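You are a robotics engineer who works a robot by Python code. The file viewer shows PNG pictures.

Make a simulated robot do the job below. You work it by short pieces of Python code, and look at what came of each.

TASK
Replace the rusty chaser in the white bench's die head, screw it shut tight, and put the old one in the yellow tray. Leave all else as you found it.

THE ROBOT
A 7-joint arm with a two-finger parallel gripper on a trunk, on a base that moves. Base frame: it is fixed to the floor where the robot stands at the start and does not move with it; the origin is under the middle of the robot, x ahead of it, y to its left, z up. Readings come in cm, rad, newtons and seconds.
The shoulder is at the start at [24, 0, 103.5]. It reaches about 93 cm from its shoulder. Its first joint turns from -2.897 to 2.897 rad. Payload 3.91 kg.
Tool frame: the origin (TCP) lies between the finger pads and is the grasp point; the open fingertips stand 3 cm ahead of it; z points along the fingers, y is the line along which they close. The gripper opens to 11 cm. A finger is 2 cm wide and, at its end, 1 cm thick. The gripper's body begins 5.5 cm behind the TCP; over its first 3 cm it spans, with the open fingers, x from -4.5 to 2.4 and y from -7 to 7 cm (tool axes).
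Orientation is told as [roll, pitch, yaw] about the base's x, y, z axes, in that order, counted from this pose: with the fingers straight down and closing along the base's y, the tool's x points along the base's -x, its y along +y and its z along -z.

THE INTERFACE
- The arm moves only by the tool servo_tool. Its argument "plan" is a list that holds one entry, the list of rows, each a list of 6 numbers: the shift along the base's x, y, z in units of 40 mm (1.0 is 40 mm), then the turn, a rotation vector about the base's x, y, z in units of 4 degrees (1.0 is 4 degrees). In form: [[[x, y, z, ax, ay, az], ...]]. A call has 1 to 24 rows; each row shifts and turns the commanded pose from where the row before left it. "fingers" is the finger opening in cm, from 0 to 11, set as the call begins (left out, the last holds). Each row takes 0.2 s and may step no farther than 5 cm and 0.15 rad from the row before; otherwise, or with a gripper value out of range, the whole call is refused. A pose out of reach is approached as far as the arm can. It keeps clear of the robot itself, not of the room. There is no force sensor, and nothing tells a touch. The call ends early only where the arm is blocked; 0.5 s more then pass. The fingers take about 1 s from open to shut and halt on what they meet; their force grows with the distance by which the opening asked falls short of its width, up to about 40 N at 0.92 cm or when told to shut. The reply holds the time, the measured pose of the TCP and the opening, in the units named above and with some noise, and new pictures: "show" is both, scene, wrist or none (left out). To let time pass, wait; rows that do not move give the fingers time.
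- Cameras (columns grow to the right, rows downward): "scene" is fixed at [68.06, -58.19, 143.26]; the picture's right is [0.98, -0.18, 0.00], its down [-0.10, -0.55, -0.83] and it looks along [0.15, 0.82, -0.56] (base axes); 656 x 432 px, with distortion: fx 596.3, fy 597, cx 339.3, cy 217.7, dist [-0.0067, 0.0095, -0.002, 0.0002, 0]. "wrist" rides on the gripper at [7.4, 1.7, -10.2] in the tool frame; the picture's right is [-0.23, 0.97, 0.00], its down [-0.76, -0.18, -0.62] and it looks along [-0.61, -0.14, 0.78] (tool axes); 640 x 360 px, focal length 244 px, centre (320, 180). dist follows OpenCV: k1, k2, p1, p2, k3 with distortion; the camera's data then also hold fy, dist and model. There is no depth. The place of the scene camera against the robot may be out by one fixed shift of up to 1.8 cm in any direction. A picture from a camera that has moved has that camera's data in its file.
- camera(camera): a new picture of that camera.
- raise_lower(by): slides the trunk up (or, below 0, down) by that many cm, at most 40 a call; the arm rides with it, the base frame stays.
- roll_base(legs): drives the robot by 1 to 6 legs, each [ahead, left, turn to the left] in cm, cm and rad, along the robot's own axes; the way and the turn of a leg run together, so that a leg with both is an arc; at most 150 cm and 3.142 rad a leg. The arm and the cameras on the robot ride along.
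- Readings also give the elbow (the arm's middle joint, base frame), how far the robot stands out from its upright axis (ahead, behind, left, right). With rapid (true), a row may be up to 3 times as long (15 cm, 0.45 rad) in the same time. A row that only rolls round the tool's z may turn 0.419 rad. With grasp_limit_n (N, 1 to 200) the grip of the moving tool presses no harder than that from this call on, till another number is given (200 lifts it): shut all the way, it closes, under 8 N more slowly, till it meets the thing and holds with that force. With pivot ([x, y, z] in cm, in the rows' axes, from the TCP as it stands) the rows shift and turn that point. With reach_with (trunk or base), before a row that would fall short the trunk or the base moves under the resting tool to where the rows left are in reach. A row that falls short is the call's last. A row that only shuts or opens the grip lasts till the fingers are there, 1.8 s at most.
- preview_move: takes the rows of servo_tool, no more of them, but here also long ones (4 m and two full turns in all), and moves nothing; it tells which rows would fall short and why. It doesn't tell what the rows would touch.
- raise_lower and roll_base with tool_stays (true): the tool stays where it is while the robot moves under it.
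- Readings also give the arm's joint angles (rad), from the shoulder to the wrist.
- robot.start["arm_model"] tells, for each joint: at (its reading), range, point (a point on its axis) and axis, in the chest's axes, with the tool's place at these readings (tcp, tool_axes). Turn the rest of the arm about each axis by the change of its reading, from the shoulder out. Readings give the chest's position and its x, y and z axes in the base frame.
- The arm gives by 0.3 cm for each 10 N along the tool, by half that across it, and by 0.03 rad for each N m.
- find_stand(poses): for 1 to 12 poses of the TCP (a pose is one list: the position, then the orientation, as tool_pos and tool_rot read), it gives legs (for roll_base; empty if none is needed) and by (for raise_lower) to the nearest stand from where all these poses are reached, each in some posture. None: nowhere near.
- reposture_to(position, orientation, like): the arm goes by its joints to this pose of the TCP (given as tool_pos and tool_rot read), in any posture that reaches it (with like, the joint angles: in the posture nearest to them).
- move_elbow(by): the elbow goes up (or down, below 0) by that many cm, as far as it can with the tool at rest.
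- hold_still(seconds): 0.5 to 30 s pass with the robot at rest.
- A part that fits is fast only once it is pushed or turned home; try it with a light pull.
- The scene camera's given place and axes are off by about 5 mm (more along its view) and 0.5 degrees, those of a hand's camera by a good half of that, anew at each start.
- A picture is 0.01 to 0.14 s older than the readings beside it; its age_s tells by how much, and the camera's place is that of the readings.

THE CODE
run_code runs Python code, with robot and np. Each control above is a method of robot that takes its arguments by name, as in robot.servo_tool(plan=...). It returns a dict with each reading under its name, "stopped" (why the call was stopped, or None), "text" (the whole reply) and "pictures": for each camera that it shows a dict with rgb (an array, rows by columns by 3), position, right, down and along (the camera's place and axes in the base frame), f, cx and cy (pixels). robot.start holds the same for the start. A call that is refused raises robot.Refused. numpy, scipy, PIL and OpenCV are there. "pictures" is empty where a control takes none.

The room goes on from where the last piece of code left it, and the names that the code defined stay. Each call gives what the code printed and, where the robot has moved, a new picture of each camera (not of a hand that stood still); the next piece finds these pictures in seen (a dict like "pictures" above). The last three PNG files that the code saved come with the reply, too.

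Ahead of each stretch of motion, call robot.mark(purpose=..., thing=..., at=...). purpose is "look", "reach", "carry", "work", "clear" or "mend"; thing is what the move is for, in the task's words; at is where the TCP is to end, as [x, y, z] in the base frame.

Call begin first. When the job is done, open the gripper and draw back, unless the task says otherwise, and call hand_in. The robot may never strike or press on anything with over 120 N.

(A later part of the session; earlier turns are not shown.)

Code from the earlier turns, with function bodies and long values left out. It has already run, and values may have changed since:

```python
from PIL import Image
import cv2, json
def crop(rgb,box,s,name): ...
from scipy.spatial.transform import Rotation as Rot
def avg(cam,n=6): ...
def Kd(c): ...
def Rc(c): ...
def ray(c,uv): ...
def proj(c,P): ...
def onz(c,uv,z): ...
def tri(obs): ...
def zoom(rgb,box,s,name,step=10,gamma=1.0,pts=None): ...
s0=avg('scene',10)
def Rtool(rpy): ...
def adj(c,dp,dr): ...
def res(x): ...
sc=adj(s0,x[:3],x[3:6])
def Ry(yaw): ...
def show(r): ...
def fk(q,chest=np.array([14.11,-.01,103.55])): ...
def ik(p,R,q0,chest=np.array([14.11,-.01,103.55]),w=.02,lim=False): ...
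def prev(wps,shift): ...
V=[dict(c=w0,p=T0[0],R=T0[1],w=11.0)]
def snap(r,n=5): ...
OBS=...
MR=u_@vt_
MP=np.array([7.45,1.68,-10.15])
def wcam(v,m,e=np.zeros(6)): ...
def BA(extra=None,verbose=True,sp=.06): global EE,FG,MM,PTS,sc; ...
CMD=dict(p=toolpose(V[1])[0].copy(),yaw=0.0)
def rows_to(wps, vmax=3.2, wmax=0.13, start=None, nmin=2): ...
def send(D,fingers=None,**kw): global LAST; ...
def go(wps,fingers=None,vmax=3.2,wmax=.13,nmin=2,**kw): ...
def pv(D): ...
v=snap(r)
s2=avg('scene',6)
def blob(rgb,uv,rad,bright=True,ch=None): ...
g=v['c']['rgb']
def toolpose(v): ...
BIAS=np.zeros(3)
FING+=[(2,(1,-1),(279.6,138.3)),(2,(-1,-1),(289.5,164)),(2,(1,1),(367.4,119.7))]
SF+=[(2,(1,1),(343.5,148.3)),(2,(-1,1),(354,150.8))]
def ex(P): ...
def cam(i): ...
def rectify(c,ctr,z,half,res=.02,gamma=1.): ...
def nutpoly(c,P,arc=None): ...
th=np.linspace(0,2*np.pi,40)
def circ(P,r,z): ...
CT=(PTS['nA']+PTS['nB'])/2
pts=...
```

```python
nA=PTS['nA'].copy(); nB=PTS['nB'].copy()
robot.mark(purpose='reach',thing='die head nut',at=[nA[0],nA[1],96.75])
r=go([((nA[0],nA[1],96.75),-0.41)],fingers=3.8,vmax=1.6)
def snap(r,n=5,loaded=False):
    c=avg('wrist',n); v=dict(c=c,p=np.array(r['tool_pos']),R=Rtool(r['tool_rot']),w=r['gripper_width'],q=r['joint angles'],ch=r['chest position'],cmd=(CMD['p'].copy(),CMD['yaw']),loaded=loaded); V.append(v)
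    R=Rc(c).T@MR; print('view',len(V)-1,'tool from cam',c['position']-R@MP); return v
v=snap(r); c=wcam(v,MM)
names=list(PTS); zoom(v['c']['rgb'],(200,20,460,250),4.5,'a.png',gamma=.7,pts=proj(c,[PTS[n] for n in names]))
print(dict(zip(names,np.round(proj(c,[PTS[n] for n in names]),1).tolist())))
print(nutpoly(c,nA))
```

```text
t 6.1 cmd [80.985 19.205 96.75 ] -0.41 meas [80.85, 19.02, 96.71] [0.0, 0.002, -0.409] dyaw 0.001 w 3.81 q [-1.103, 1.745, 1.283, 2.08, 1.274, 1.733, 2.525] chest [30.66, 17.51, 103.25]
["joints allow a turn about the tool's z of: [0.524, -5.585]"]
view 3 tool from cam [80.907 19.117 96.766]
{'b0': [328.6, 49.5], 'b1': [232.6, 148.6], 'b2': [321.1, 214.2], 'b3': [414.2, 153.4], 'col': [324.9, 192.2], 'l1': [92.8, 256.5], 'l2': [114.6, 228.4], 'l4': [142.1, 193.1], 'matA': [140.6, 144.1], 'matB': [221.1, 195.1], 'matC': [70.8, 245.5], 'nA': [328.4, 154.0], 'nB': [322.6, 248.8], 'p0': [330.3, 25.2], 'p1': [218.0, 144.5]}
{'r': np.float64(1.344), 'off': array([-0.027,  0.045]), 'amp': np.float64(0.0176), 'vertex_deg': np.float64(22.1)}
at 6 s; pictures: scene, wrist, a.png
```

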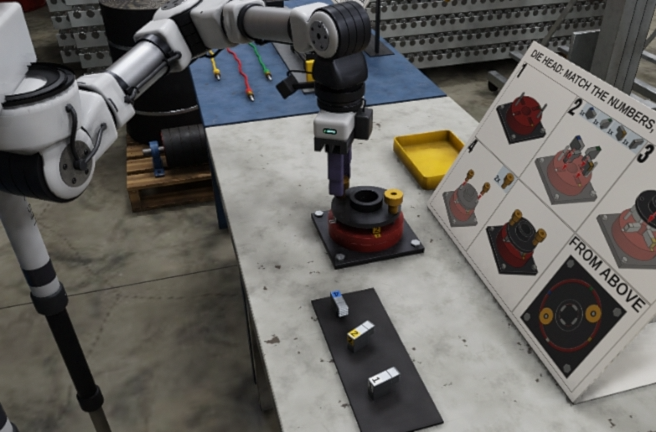

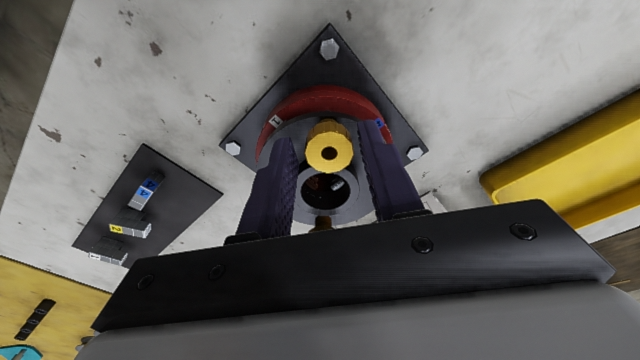

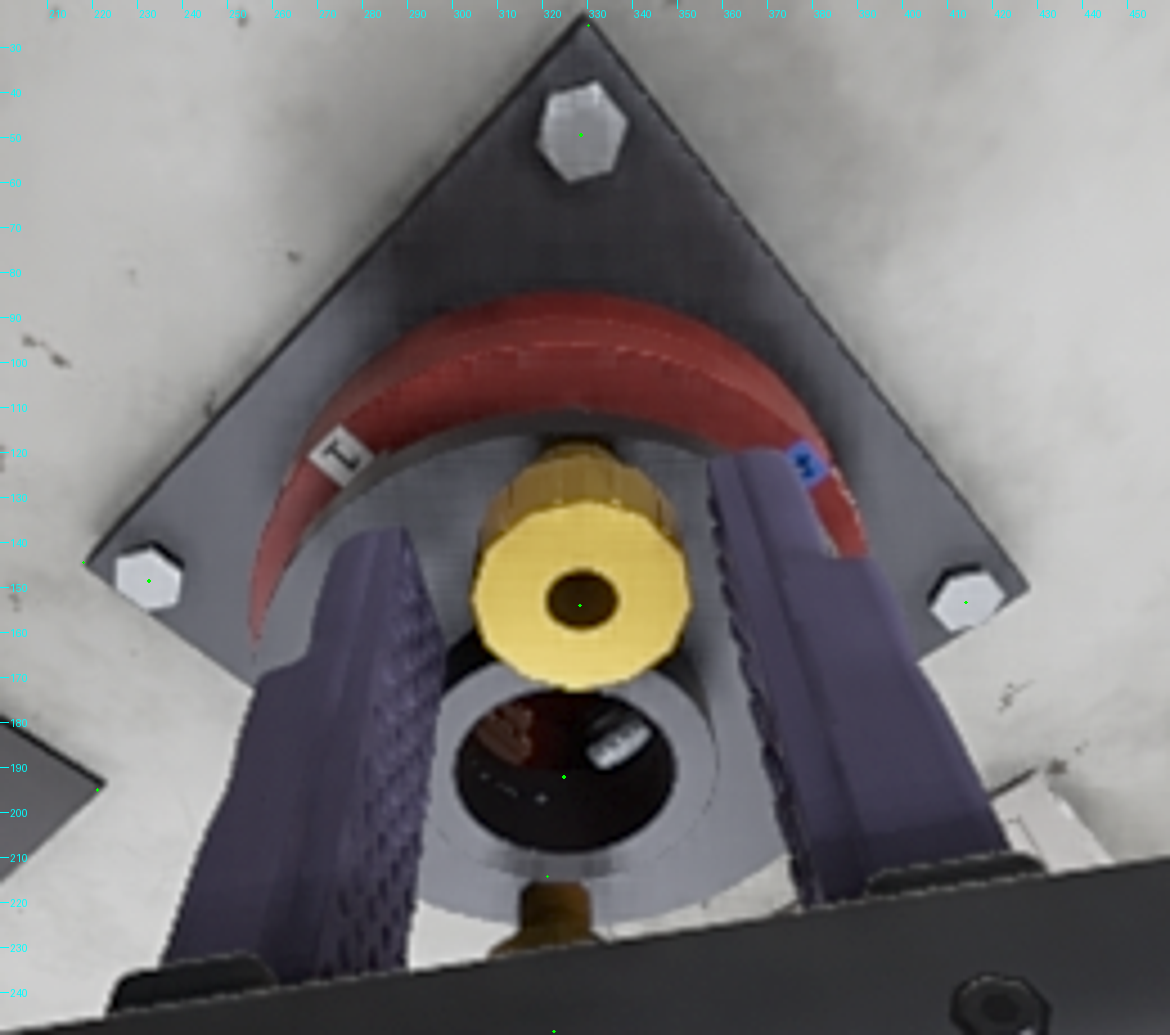

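```python
g=v['c']['rgb']
OBS[3]=dict(b0=(329,48.6),b1=(232.5,148.3),nA=blob(g,(328.9,153),12,0),col=(325.3,191.8),p1=(218,144.8),p0=(329.5,24),matB=(223,193.7),matA=(143.3,143.3))
print(OBS[3]['nA'])
FING+=[(3,(1,-1),(289.3,136.5)),(3,(-1,-1),(298.3,163)),(3,(1,1),(356.8,122))]
BIAS=np.array([-.03,-.1,.03])
del OBS[3]['matA']
BA(ex)
def intool(v,uv,zt):
    c=wcam(v,MM); p,R=toolpose(v); o=R.T@(c['position']-p); d=R.T@ray(c,uv); return o+d*(zt-o[2])/d[2]
p,R=toolpose(V[3]); print(p+EE[3][:3]); print('nut in tool',R.T@(PTS['nA']-p-EE[3][:3]),'world off',PTS['nA']-p-EE[3][:3])
```

```text
(328.84, 152.85)
s {}
0 {}
1 {'matB': (1.1, -0.0)}
2 {}
3 {}
finger 0 1 -1 [0.21  0.481]
finger 0 -1 -1 [-0.19   1.414]
finger 0 1 1 [-0.186 -0.281]
finger 0 -1 1 [-0.352 -0.379]
finger 2 1 -1 [ 0.154 -0.117]
finger 2 -1 -1 [0.09  0.235]
finger 2 1 1 [-0.01   0.005]
finger 3 1 -1 [-0.193 -0.289]
finger 3 -1 -1 [-0.01 -0.45]
finger 3 1 1 [ 0.324 -0.13 ]
scene [-0.365  0.684 -2.211 -0.004  0.003  0.006] mount [-0.124 -0.324  0.257  0.001 -0.001 -0.004  0.001] finger [0.108 0.965 2.949] cost 20.667900037882255
e 0 [-0.025 -0.017  0.016  0.     0.    -0.   ]
e 1 [ 0.012  0.031 -0.089  0.     0.     0.   ]
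e 2 [-0.001  0.001  0.028 -0.     0.     0.   ]
e 3 [ 0.015 -0.022  0.017 -0.    -0.    -0.   ]
b0 [77.879 21.629 87.529]
b1 [79.298  9.924 87.532]
b2 [91.009 11.328 87.529]
b3 [89.587 23.03  87.524]
col [84.42  16.501 93.272]
l1 [ 79.061 -14.534  89.157]
l2 [78.062 -7.151 89.131]
l4 [77.094  0.209 89.121]
matA [74.046  2.485 86.341]
matB [82.909  3.57  86.333]
matC [ 76.806 -20.292  86.35 ]
nA [80.963 19.203 94.969]
nB [87.907 13.747 94.973]
p0 [76.759 22.489 87.058]
p1 [78.367  8.715 86.907]
[80.919 19.058 96.769]
nut in tool [0.014 0.149 1.801] world off [ 0.044  0.144 -1.8  ]
at 6 s; pictures: none, as the robot has not moved
```

```python
robot.mark(purpose='work',thing='die head nut',at=[81.02,19.33,96.75])
r=send([[.04,.12,0,0],[0,0,0,0],[0,0,0,0]],fingers=0)
v=snap(r,loaded=True); vg=v
def roll(total,step=.36):
    n=int(np.ceil(abs(total)/step))+1; w=np.ones(n); w[0]=w[-1]=.5
    return np.c_[np.zeros((n,3)),w/w.sum()*total]
if 2.2<r['gripper_width']<2.9:
    r=send(roll(2.0,.3)); v=snap(r,loaded=True)
c=wcam(v,MM); names=list(PTS)
zoom(vg['c']['rgb'],(200,20,460,250),4,'a.png',gamma=.7,pts=proj(wcam(vg,MM),[PTS[n] for n in names]))
zoom(v['c']['rgb'],(200,20,460,250),4,'b.png',gamma=.7,pts=proj(c,[PTS[n] for n in names]))
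print(blob(vg['c']['rgb'],(328,153),12,0),blob(v['c']['rgb'],(328,153),12,0))
```

```text
t 6.7 cmd [81.025 19.325 96.75 ] -0.41 meas [80.89, 19.08, 96.76] [-0.002, 0.002, -0.409] dyaw 0.001 w 2.63 q [-1.107, 1.744, 1.283, 2.079, 1.274, 1.733, 2.531] chest [30.65, 17.51, 103.25]
["joints allow a turn about the tool's z of: [0.524, -2.793]"]
view 4 tool from cam [80.912 19.251 96.71 ]
t 8.7 cmd [81.025 19.325 96.75 ] 1.59 meas [80.91, 19.16, 96.7] [-0.003, 0.004, 1.584] dyaw -0.006 w 2.62 q [-1.145, 1.885, 1.367, 2.084, 1.196, 1.583, 0.583] chest [30.71, 17.38, 103.49]
["joints allow a turn about the tool's z of: [2.443, -3.665]"]
view 5 tool from cam [80.759 19.243 96.869]
(326.56, 154.1) (326.42, 154.11)
at 9 s; pictures: scene, wrist, a.png, b.png
```

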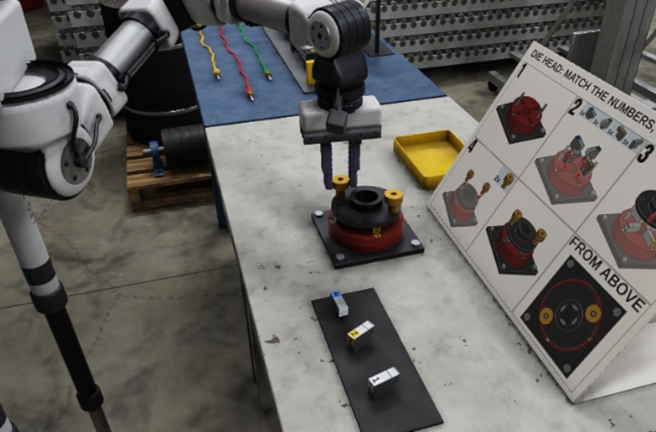

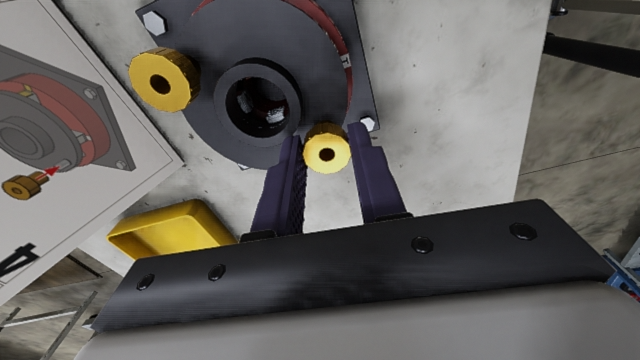

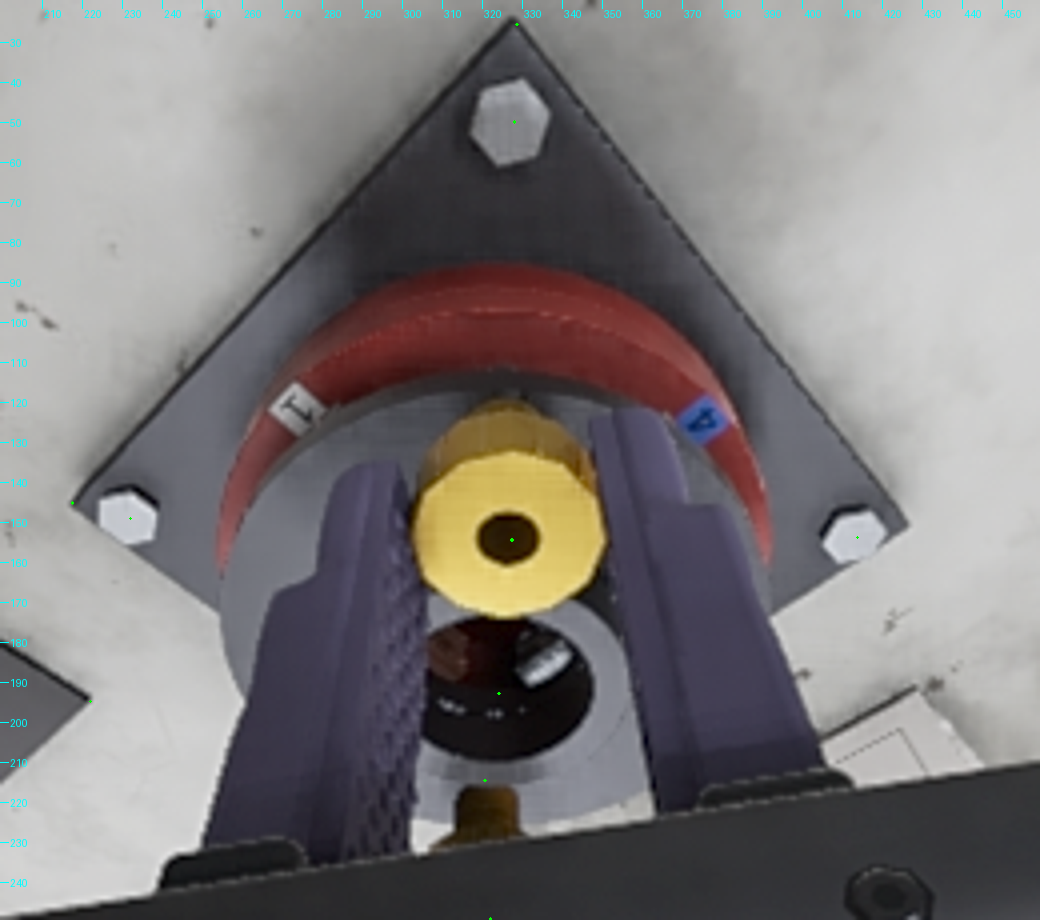

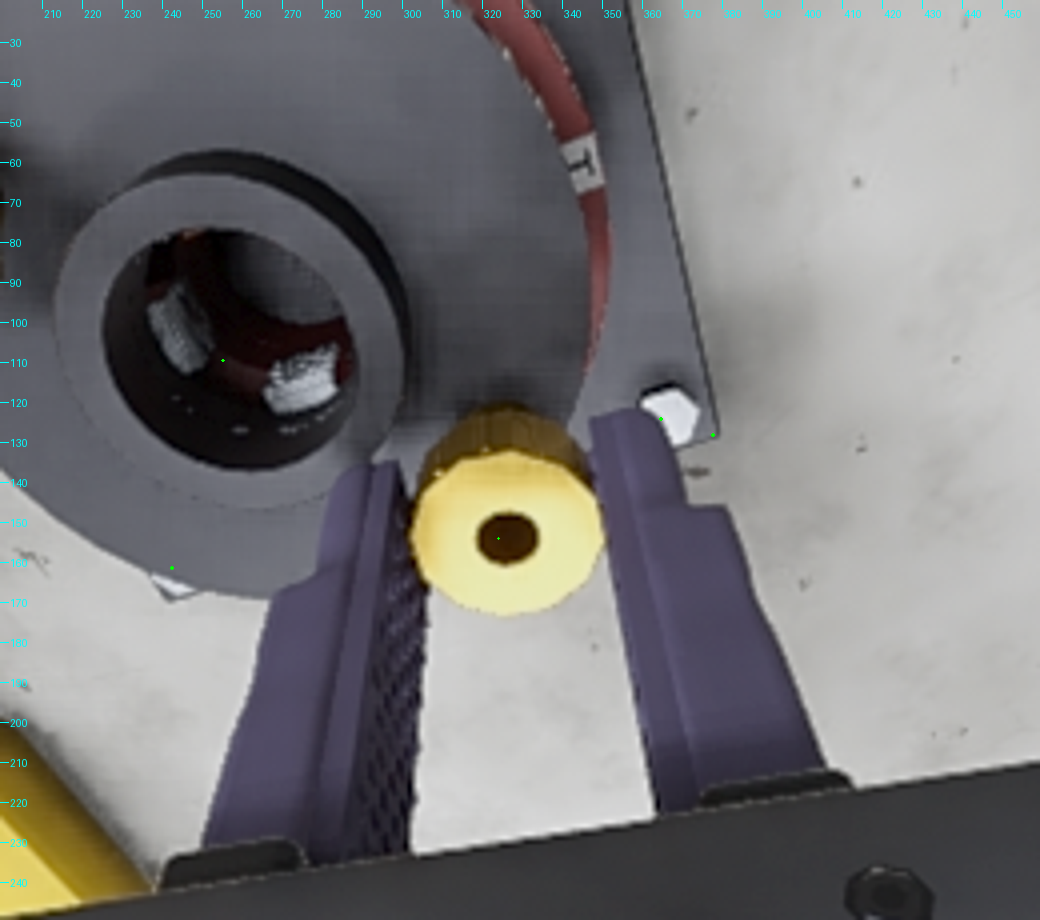

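```python
def nutz(P,uv0,dz0=0,n=8):
    s=avg('scene',n); global SL; SL=s
    g=proj(sc,[P,P+[0,0,dz0]]); uv=blob(s['rgb'],np.array(uv0)+g[1]-g[0],4,0)
    J=(proj(sc,[P+[0,0,1]])[0]-g[0]); d=np.array(uv)-uv0
    print('hole',uv,'rise %.3f'%(d[1]/J[1]),'side px %.2f'%(d[0]-J[0]*d[1]/J[1])); return d[1]/J[1]
uvA=np.array(OBS['s']['nA']); uvB=np.array(OBS['s']['nB'])
nutz(nA,uvA); nutz(nB,uvB)
zoom(SL['rgb'],(310,140,410,225),9,'a.png',gamma=.7)
print(nutpoly(wcam(V[4],MM),PTS['nA']),nutpoly(wcam(V[5],MM),PTS['nA']))
```

```text
hole (340.01, 178.61) rise 0.037 side px 0.10
hole (393.32, 193.28) rise -0.005 side px 0.01
{'r': np.float64(1.34), 'off': array([-0.036, -0.037]), 'amp': np.float64(0.0174), 'vertex_deg': np.float64(22.1)} {'r': np.float64(1.345), 'off': array([-0.108,  0.04 ]), 'amp': np.float64(0.008), 'vertex_deg': np.float64(13.0)}
at 9 s; pictures: a.png
```

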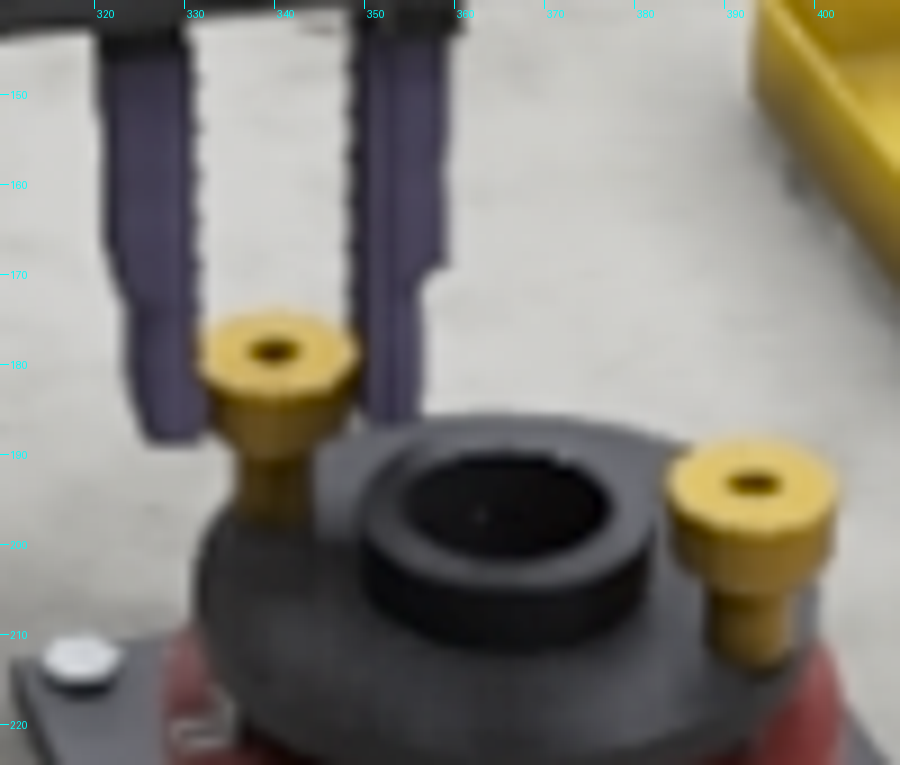

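```python
D=roll(3.36); D[0]=[0,0,.22,.12]
r=send(D); v=snap(r,loaded=True)
rise=nutz(nA,uvA,.15)
print(blob(v['c']['rgb'],(327,154),12,0))
zoom(SL['rgb'],(310,140,410,225),9,'a.png',gamma=.7)
```

```text
t 11.4 cmd [81.025 19.325 96.97 ] 4.902 meas [80.89, 19.27, 96.86] [0.001, 0.001, -1.376] dyaw 0.005 w 2.62 q [-1.154, 1.916, 1.377, 2.082, 1.178, 1.56, -2.724] chest [30.77, 17.54, 103.5]
["joints allow a turn about the tool's z of: [5.76, -0.349]"]
view 6 tool from cam [80.93  19.176 96.827]
hole (339.87, 178.24) rise 0.101 side px -0.04
(326.89, 153.81)
at 11 s; pictures: scene, wrist, a.png
```

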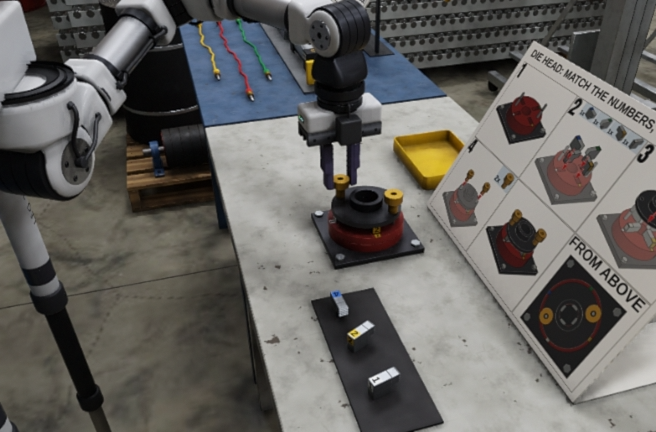

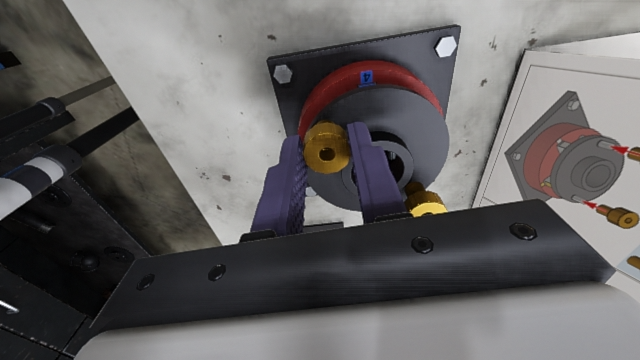

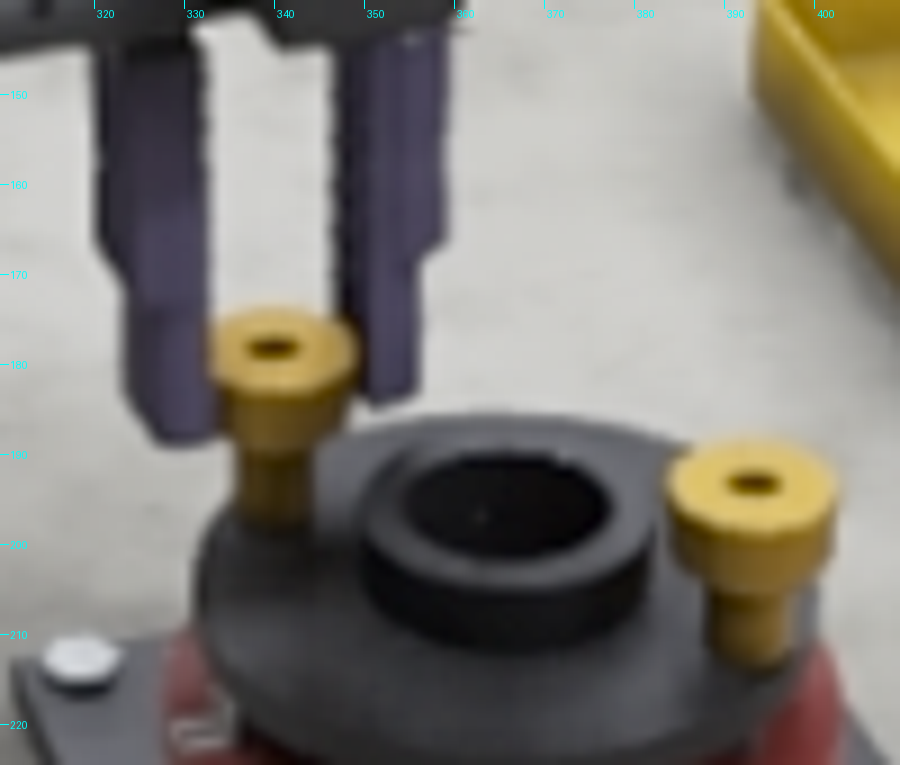

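```python
PITCH=.125; turnsA=(4.902+.41)/(2*np.pi)
def regrip(back,dz=0,w=3.6):
    D=roll(back,.41); D=np.vstack([[0,0,0,0],[0,0,dz,np.sign(back)*.12],roll(back-np.sign(back)*.12,.41)])
    return send(D,fingers=w)
def stroke(total,dz,step=.38,**kw):
    s=np.sign(total); D=np.vstack([[0,0,0,0],[0,0,dz,s*.1],roll(total-s*.1,step)])
    return send(D,fingers=0,**kw)
r=regrip(-5.236,dz=96.75+.10-CMD['p'][2]); v=snap(r)
print(blob(v['c']['rgb'],(327,154),12,0)); nutz(nA,uvA,.1)
tot=5.05-CMD['yaw']; r=stroke(tot,.3); turnsA+=tot/2/np.pi; v=snap(r,loaded=True)
rise=nutz(nA,uvA,.25); print('turns',turnsA,'expected if threaded',turnsA*PITCH,'if free',CMD['p'][2]-96.75)
print(blob(v['c']['rgb'],(327,154),12,0))
zoom(SL['rgb'],(310,140,410,225),9,'a.png',gamma=.7)
```

```text
t 15.5 cmd [81.025 19.325 96.85 ] -0.334 meas [80.99, 19.3, 96.64] [0.003, 0.0, -0.338] dyaw -0.004 w 3.6 q [-1.117, 1.775, 1.312, 2.082, 1.267, 1.693, 2.468] chest [30.84, 17.46, 103.68]
["joints allow a turn about the tool's z of: [0.524, -2.443]"]
view 7 tool from cam [81.07  19.335 96.789]
(323.95, 154.13)
hole (339.11, 179.73) rise -0.158 side px -0.80
t 19.7 cmd [81.025 19.325 97.15 ] 5.05 meas [80.91, 19.2, 96.94] [0.0, -0.008, -1.229] dyaw 0.004 w 2.64 q [-1.157, 1.927, 1.381, 2.082, 1.168, 1.546, -2.868] chest [30.73, 17.51, 103.37]
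["joints allow a turn about the tool's z of: [5.934, -0.175]"]
view 8 tool from cam [80.976 19.154 97.033]
hole (339.92, 177.55) rise 0.221 side px 0.01
turns 1.7023212713109126 expected if threaded 0.21279015891386407 if free 0.3999999999999915
(326.5, 152.58)
at 20 s; pictures: scene, wrist, a.png
```

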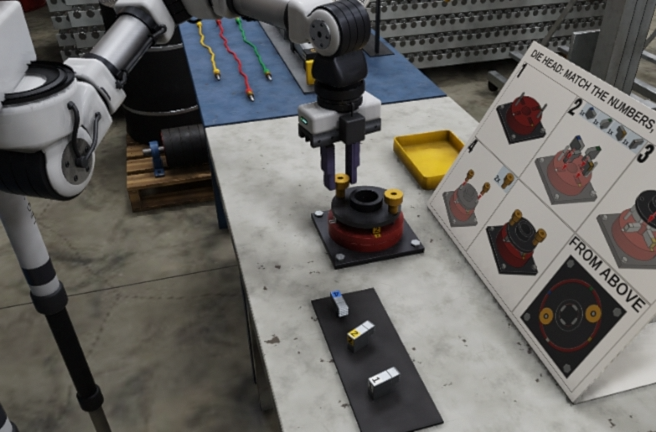

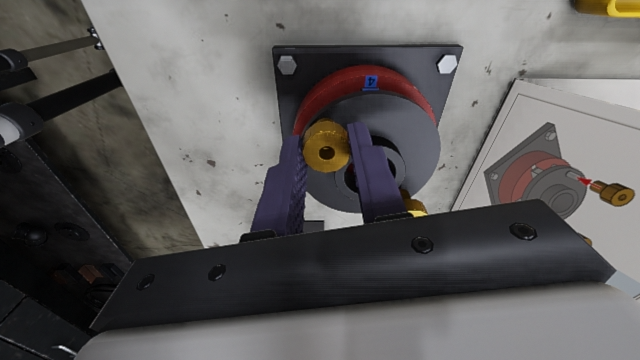

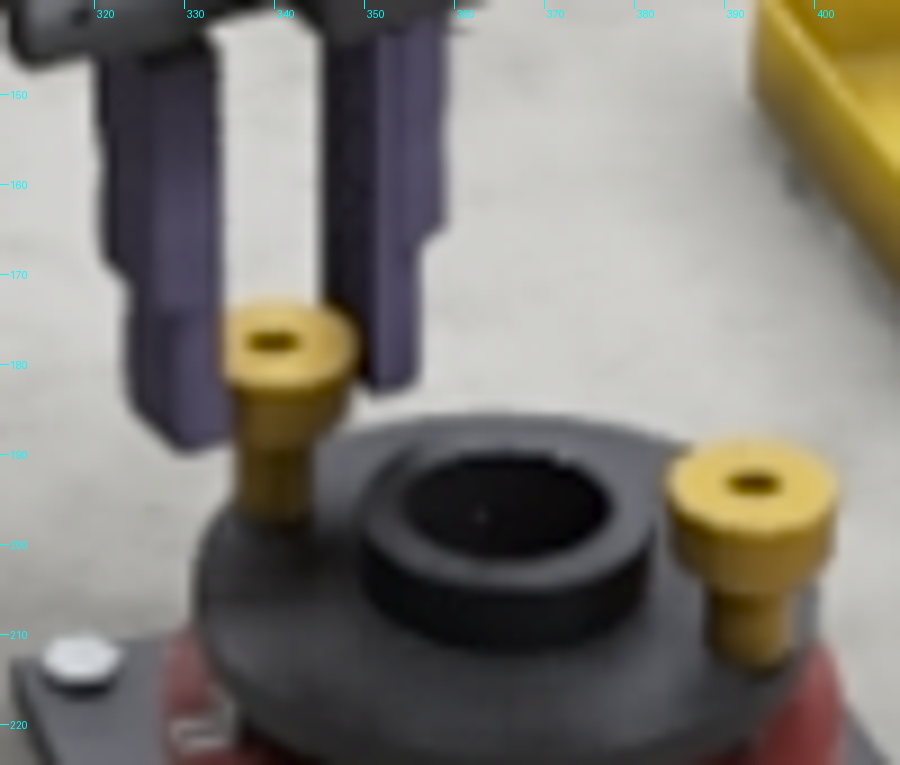

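```python
def regrip(back,to,w=3.6):
    d=np.array(to)-CMD['p']; s=np.sign(back)
    return send(np.vstack([[0,0,0,0],[*d,s*.12],roll(back-s*.12,.41)]),fingers=w)
r=regrip(-5.76,(80.97,19.25,96.75+.21)); v=snap(r)
print(blob(v['c']['rgb'],(327,154),12,0))
tot=5.05-CMD['yaw']; r=stroke(tot,.3); turnsA+=tot/2/np.pi; v=snap(r,loaded=True)
rise=nutz(nA,uvA,.4); print('turns',turnsA,'expected if threaded',turnsA*PITCH,'if free',CMD['p'][2]-96.75)
print(blob(v['c']['rgb'],(327,154),12,0))
zoom(SL['rgb'],(310,140,410,225),9,'a.png',gamma=.7)
```

```text
t 24.0 cmd [80.97 19.25 96.96] -0.71 meas [80.79, 19.21, 96.89] [-0.004, 0.0, -0.714] dyaw -0.004 w 3.64 q [-1.1, 1.707, 1.265, 2.084, 1.297, 1.761, 2.824] chest [30.77, 17.56, 103.48]
["joints allow a turn about the tool's z of: [0.175, -2.967]"]
view 9 tool from cam [80.88  19.199 97.037]
(326.82, 154.31)
t 28.5 cmd [80.97 19.25 97.26] 5.05 meas [80.87, 19.26, 97.13] [-0.001, 0.004, -1.231] dyaw 0.002 w 2.66 q [-1.161, 1.963, 1.396, 2.077, 1.143, 1.527, -2.854] chest [30.77, 17.62, 103.39]
["joints allow a turn about the tool's z of: [5.934, -0.175]"]
view 10 tool from cam [80.993 19.083 97.051]
hole (339.98, 176.95) rise 0.326 side px 0.07
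turns 2.6190537435202295 expected if threaded 0.3273817179400287 if free 0.5099999999999909
(326.77, 153.68)
at 28 s; pictures: scene, wrist, a.png
```

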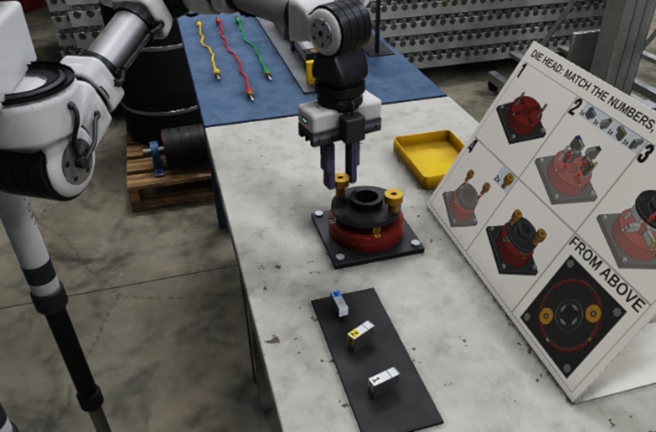

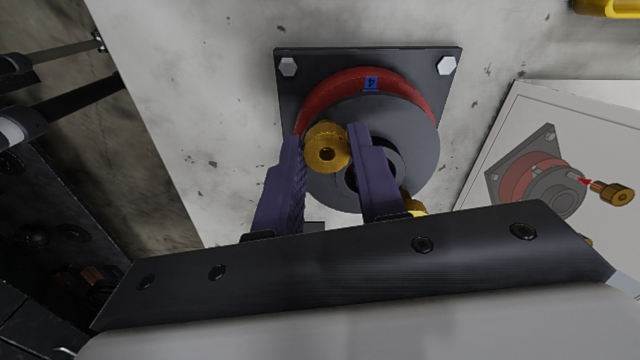

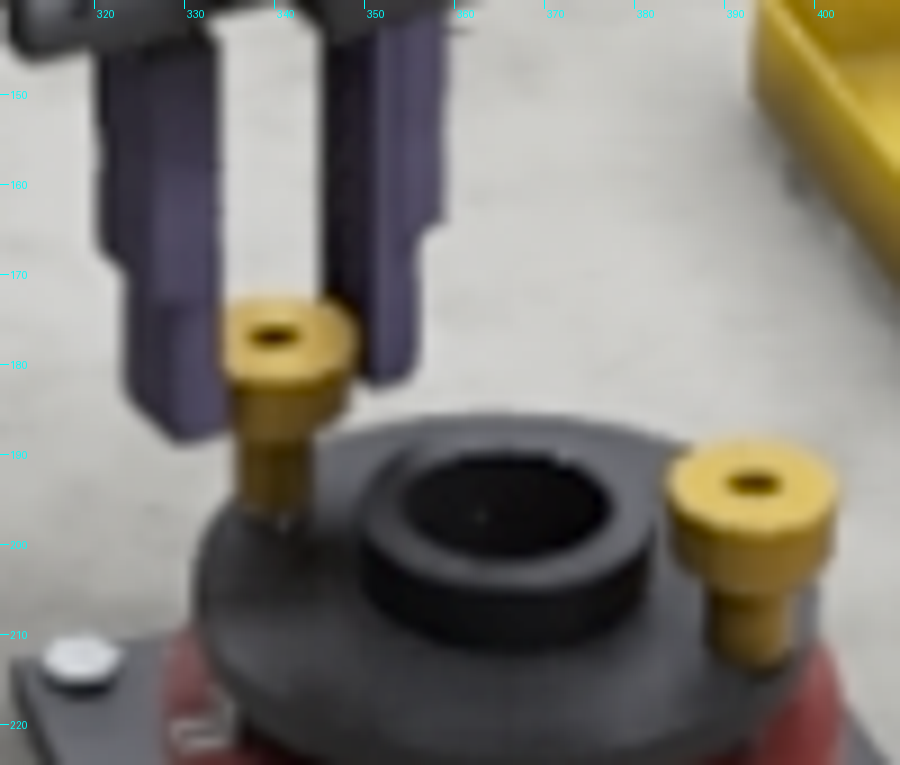

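```python
for k in range(2):
    r=regrip(-5.76,(80.97,19.25,96.75+turnsA*PITCH))
    tot=5.05-CMD['yaw']; r=stroke(tot,.3); turnsA+=tot/2/np.pi; v=snap(r,loaded=True)
    rise=nutz(nA,uvA,turnsA*PITCH+.08); print('turns',turnsA,'expected if threaded',turnsA*PITCH,'if free',CMD['p'][2]-96.75)
    print(blob(v['c']['rgb'],(327,154),12,0))
    if abs(rise-turnsA*PITCH)>.045 or r['stopped']: break
zoom(SL['rgb'],(310,140,410,225),9,'a.png',gamma=.7)
```

```text
t 32.8 cmd [80.97  19.25  97.077] -0.71 meas [80.79, 19.07, 97.16] [-0.002, -0.002, -0.712] dyaw -0.002 w 3.63 q [-1.103, 1.731, 1.272, 2.079, 1.281, 1.745, 2.827] chest [30.74, 17.61, 103.57]
["joints allow a turn about the tool's z of: [0.175, -2.793]"]
t 37.2 cmd [80.97  19.25  97.377] 5.05 meas [80.96, 19.24, 97.28] [0.0, 0.003, -1.233] dyaw 0.000 w 2.67 q [-1.155, 1.944, 1.386, 2.077, 1.157, 1.546, -2.859] chest [30.75, 17.61, 103.6]
["joints allow a turn about the tool's z of: [5.934, -0.175]"]
view 11 tool from cam [80.937 19.145 97.29 ]
hole (339.88, 176.36) rise 0.428 side px -0.02
turns 3.535786215729546 expected if threaded 0.44197327696619326 if free 0.6273817179400254
(326.71, 152.83)
t 41.5 cmd [80.97  19.25  97.192] -0.71 meas [80.97, 19.21, 97.15] [-0.003, -0.001, -0.716] dyaw -0.006 w 3.64 q [-1.098, 1.709, 1.258, 2.077, 1.292, 1.768, 2.827] chest [30.75, 17.61, 103.57]
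["joints allow a turn about the tool's z of: [0.175, -2.967]"]
t 46.0 cmd [80.97  19.25  97.492] 5.05 meas [80.91, 19.21, 97.34] [0.005, 0.0, -1.229] dyaw 0.004 w 2.62 q [-1.164, 1.974, 1.395, 2.08, 1.14, 1.518, -2.854] chest [30.75, 17.61, 103.6]
["joints allow a turn about the tool's z of: [5.934, -0.175]"]
view 12 tool from cam [80.849 19.109 97.522]
hole (339.61, 175.22) rise 0.627 side px -0.29
turns 4.452518687938863 expected if threaded 0.5565648359923578 if free 0.741973276966192
(326.73, 153.66)
at 46 s; pictures: scene, wrist, a.png
```

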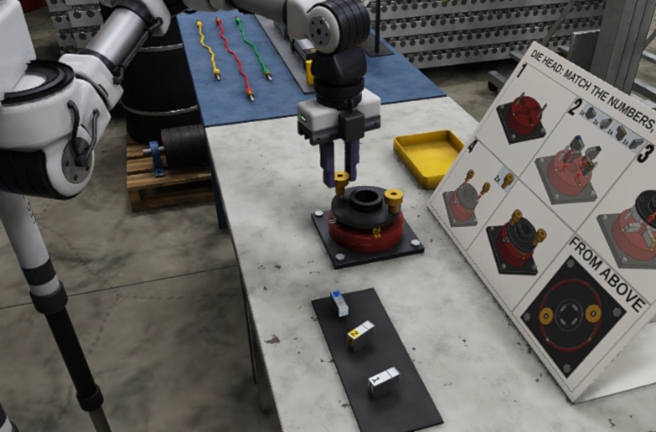

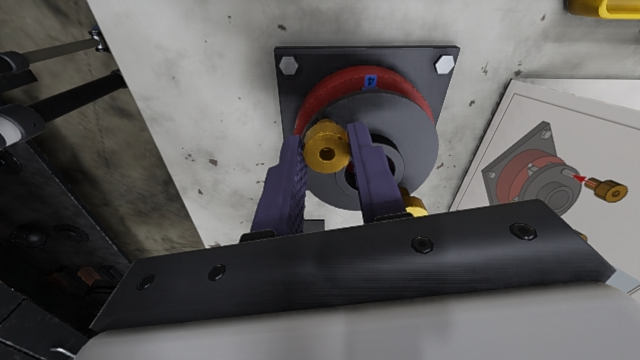

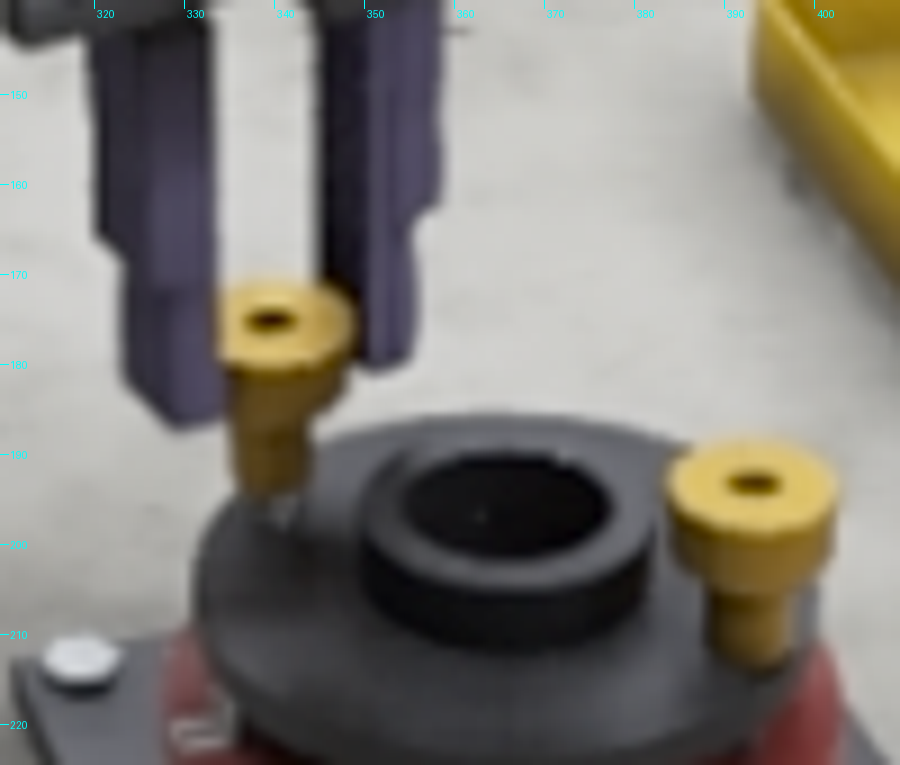

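```python
robot.mark(purpose='carry',thing='die head nut',at=[80.97,19.25,98.0])
r=send([[0,0,.25,0],[0,0,.25,0]]); v=snap(r,loaded=True)
rise=nutz(nA,uvA,1.1); print(blob(v['c']['rgb'],(327,154),12,0))
zoom(SL['rgb'],(310,140,410,225),9,'a.png',gamma=.7)
# bench height from paint chips seen in several views
zoom(V[3]['c']['rgb'],(0,0,320,180),4,'b.png',step=10)
zoom(s0['rgb'],(230,230,350,370),7,'c.png',step=10)
```

```text
t 46.7 cmd [80.97  19.25  97.992] 5.05 meas [80.82, 19.22, 97.84] [0.002, -0.002, -1.23] dyaw 0.003 w 2.62 q [-1.166, 1.979, 1.386, 2.073, 1.129, 1.525, -2.848] chest [30.75, 17.61, 103.59]
["joints allow a turn about the tool's z of: [5.934, -0.175]"]
view 13 tool from cam [80.846 19.062 97.894]
hole (339.52, 172.47) rise 1.106 side px -0.38
(326.72, 153.67)
at 47 s; pictures: scene, wrist, a.png, b.png, c.png
```

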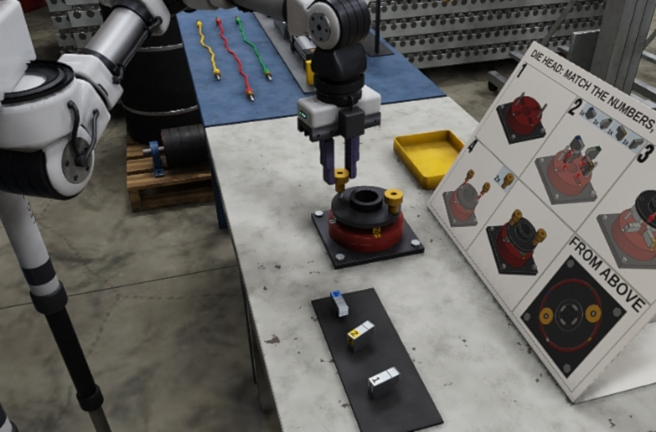

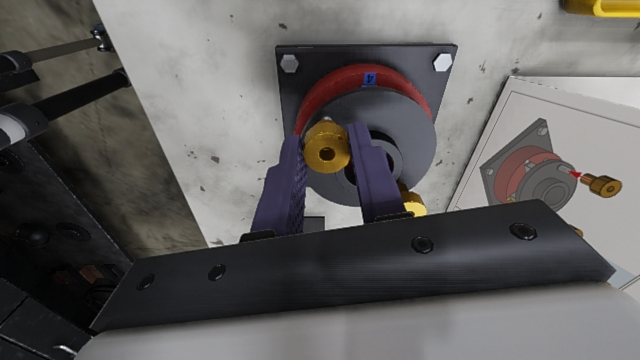

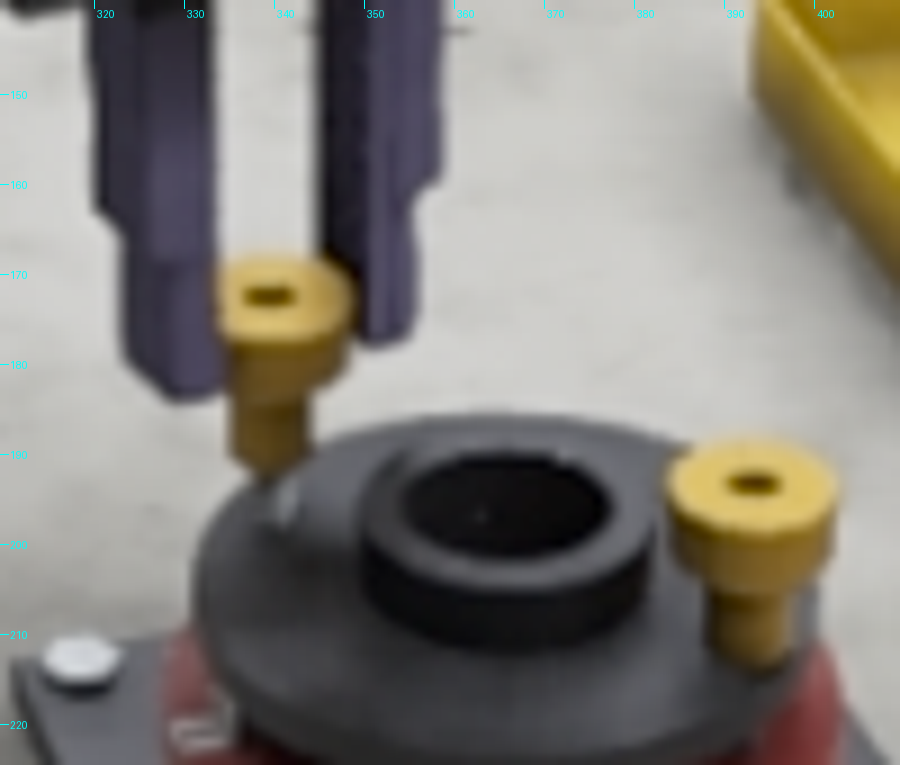

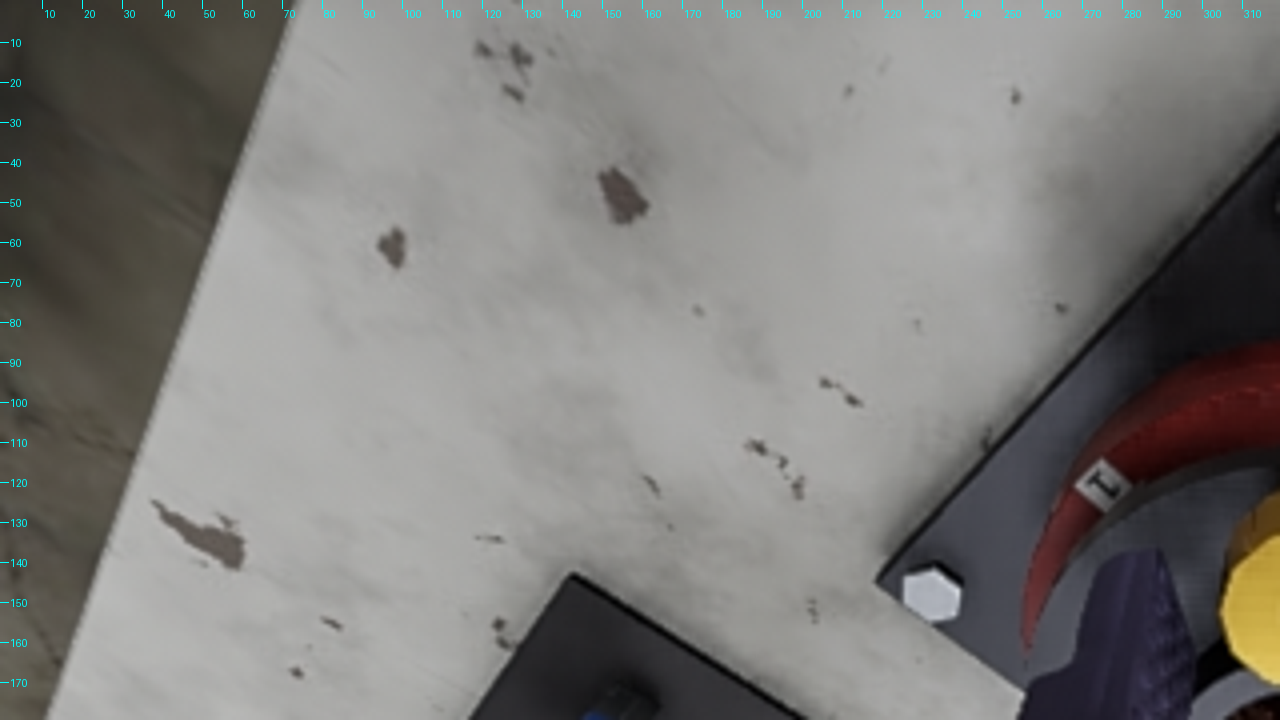

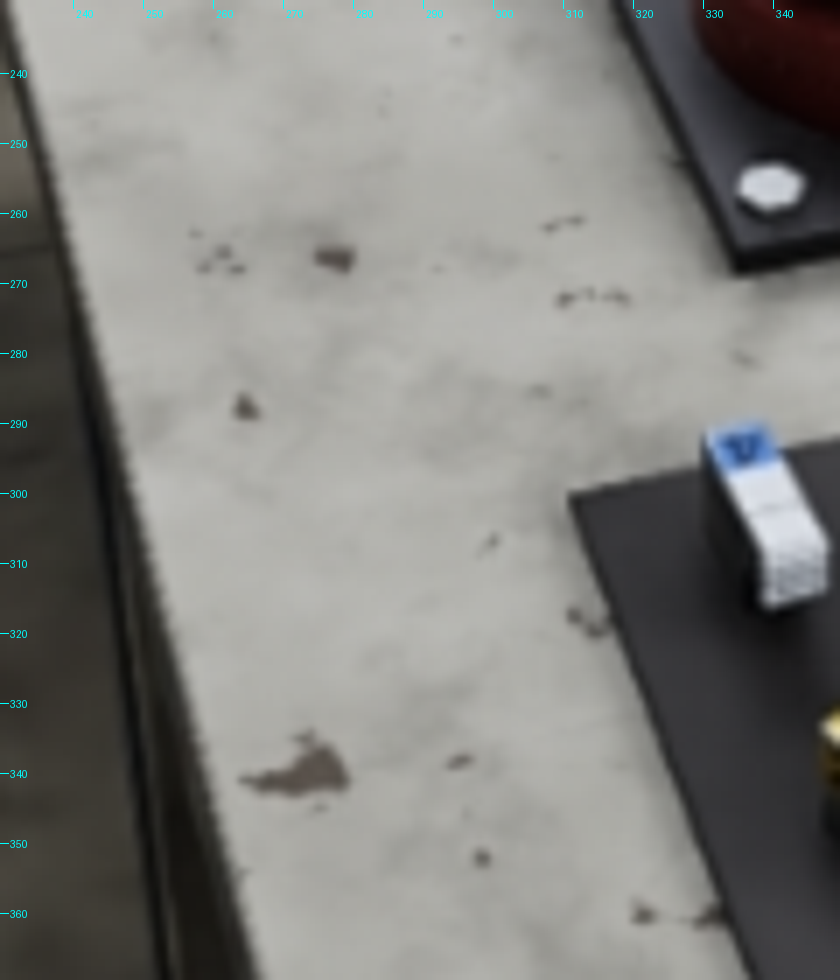

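```python
for k,d in {'s':dict(c1=((277.7,266.4),6),c2=((264.7,287.8),5)),3:dict(c1=((155.3,48.6),13),c2=((97.6,61.3),9)),2:dict(c1=((186,74),10),c2=((150,95),7)),1:dict(c1=((341.5,47.5),8),c2=((300,36.5),6))}.items():
    for n,(uv,rad) in d.items(): OBS[k][n]=blob((s0 if k=='s' else V[k]['c'])['rgb'],uv,rad,0)
def addobs(i,names,rads,show=True):
    c=wcam(V[i],MM); o=OBS.setdefault(i,{})
    for n,(rad,b) in zip(names,rads):
        uv=proj(c,PTS[n])[0]; o[n]=blob(V[i]['c']['rgb'],uv,rad,b); o[n]=blob(V[i]['c']['rgb'],o[n],rad,b); print(i,n,uv,o[n])
BA(ex,verbose=False)
addobs(6,['c1','c2'],[(8,0),(6,0)]); addobs(5,['nB'],[(16,0)])
zoom(V[6]['c']['rgb'],(180,10,480,230),4,'a.png',gamma=.7,pts=proj(wcam(V[6],MM),list(PTS.values())))
zoom(V[5]['c']['rgb'],(110,0,410,220),4,'b.png',gamma=.7,pts=proj(wcam(V[5],MM),list(PTS.values())))
```

```text
6 c1 [226.862 177.257] (226.22, 177.32)
6 c2 [218.958 207.095] (218.42, 207.19)
5 nB [156.214  84.113] (159.63, 83.96)
at 47 s; pictures: a.png, b.png
```

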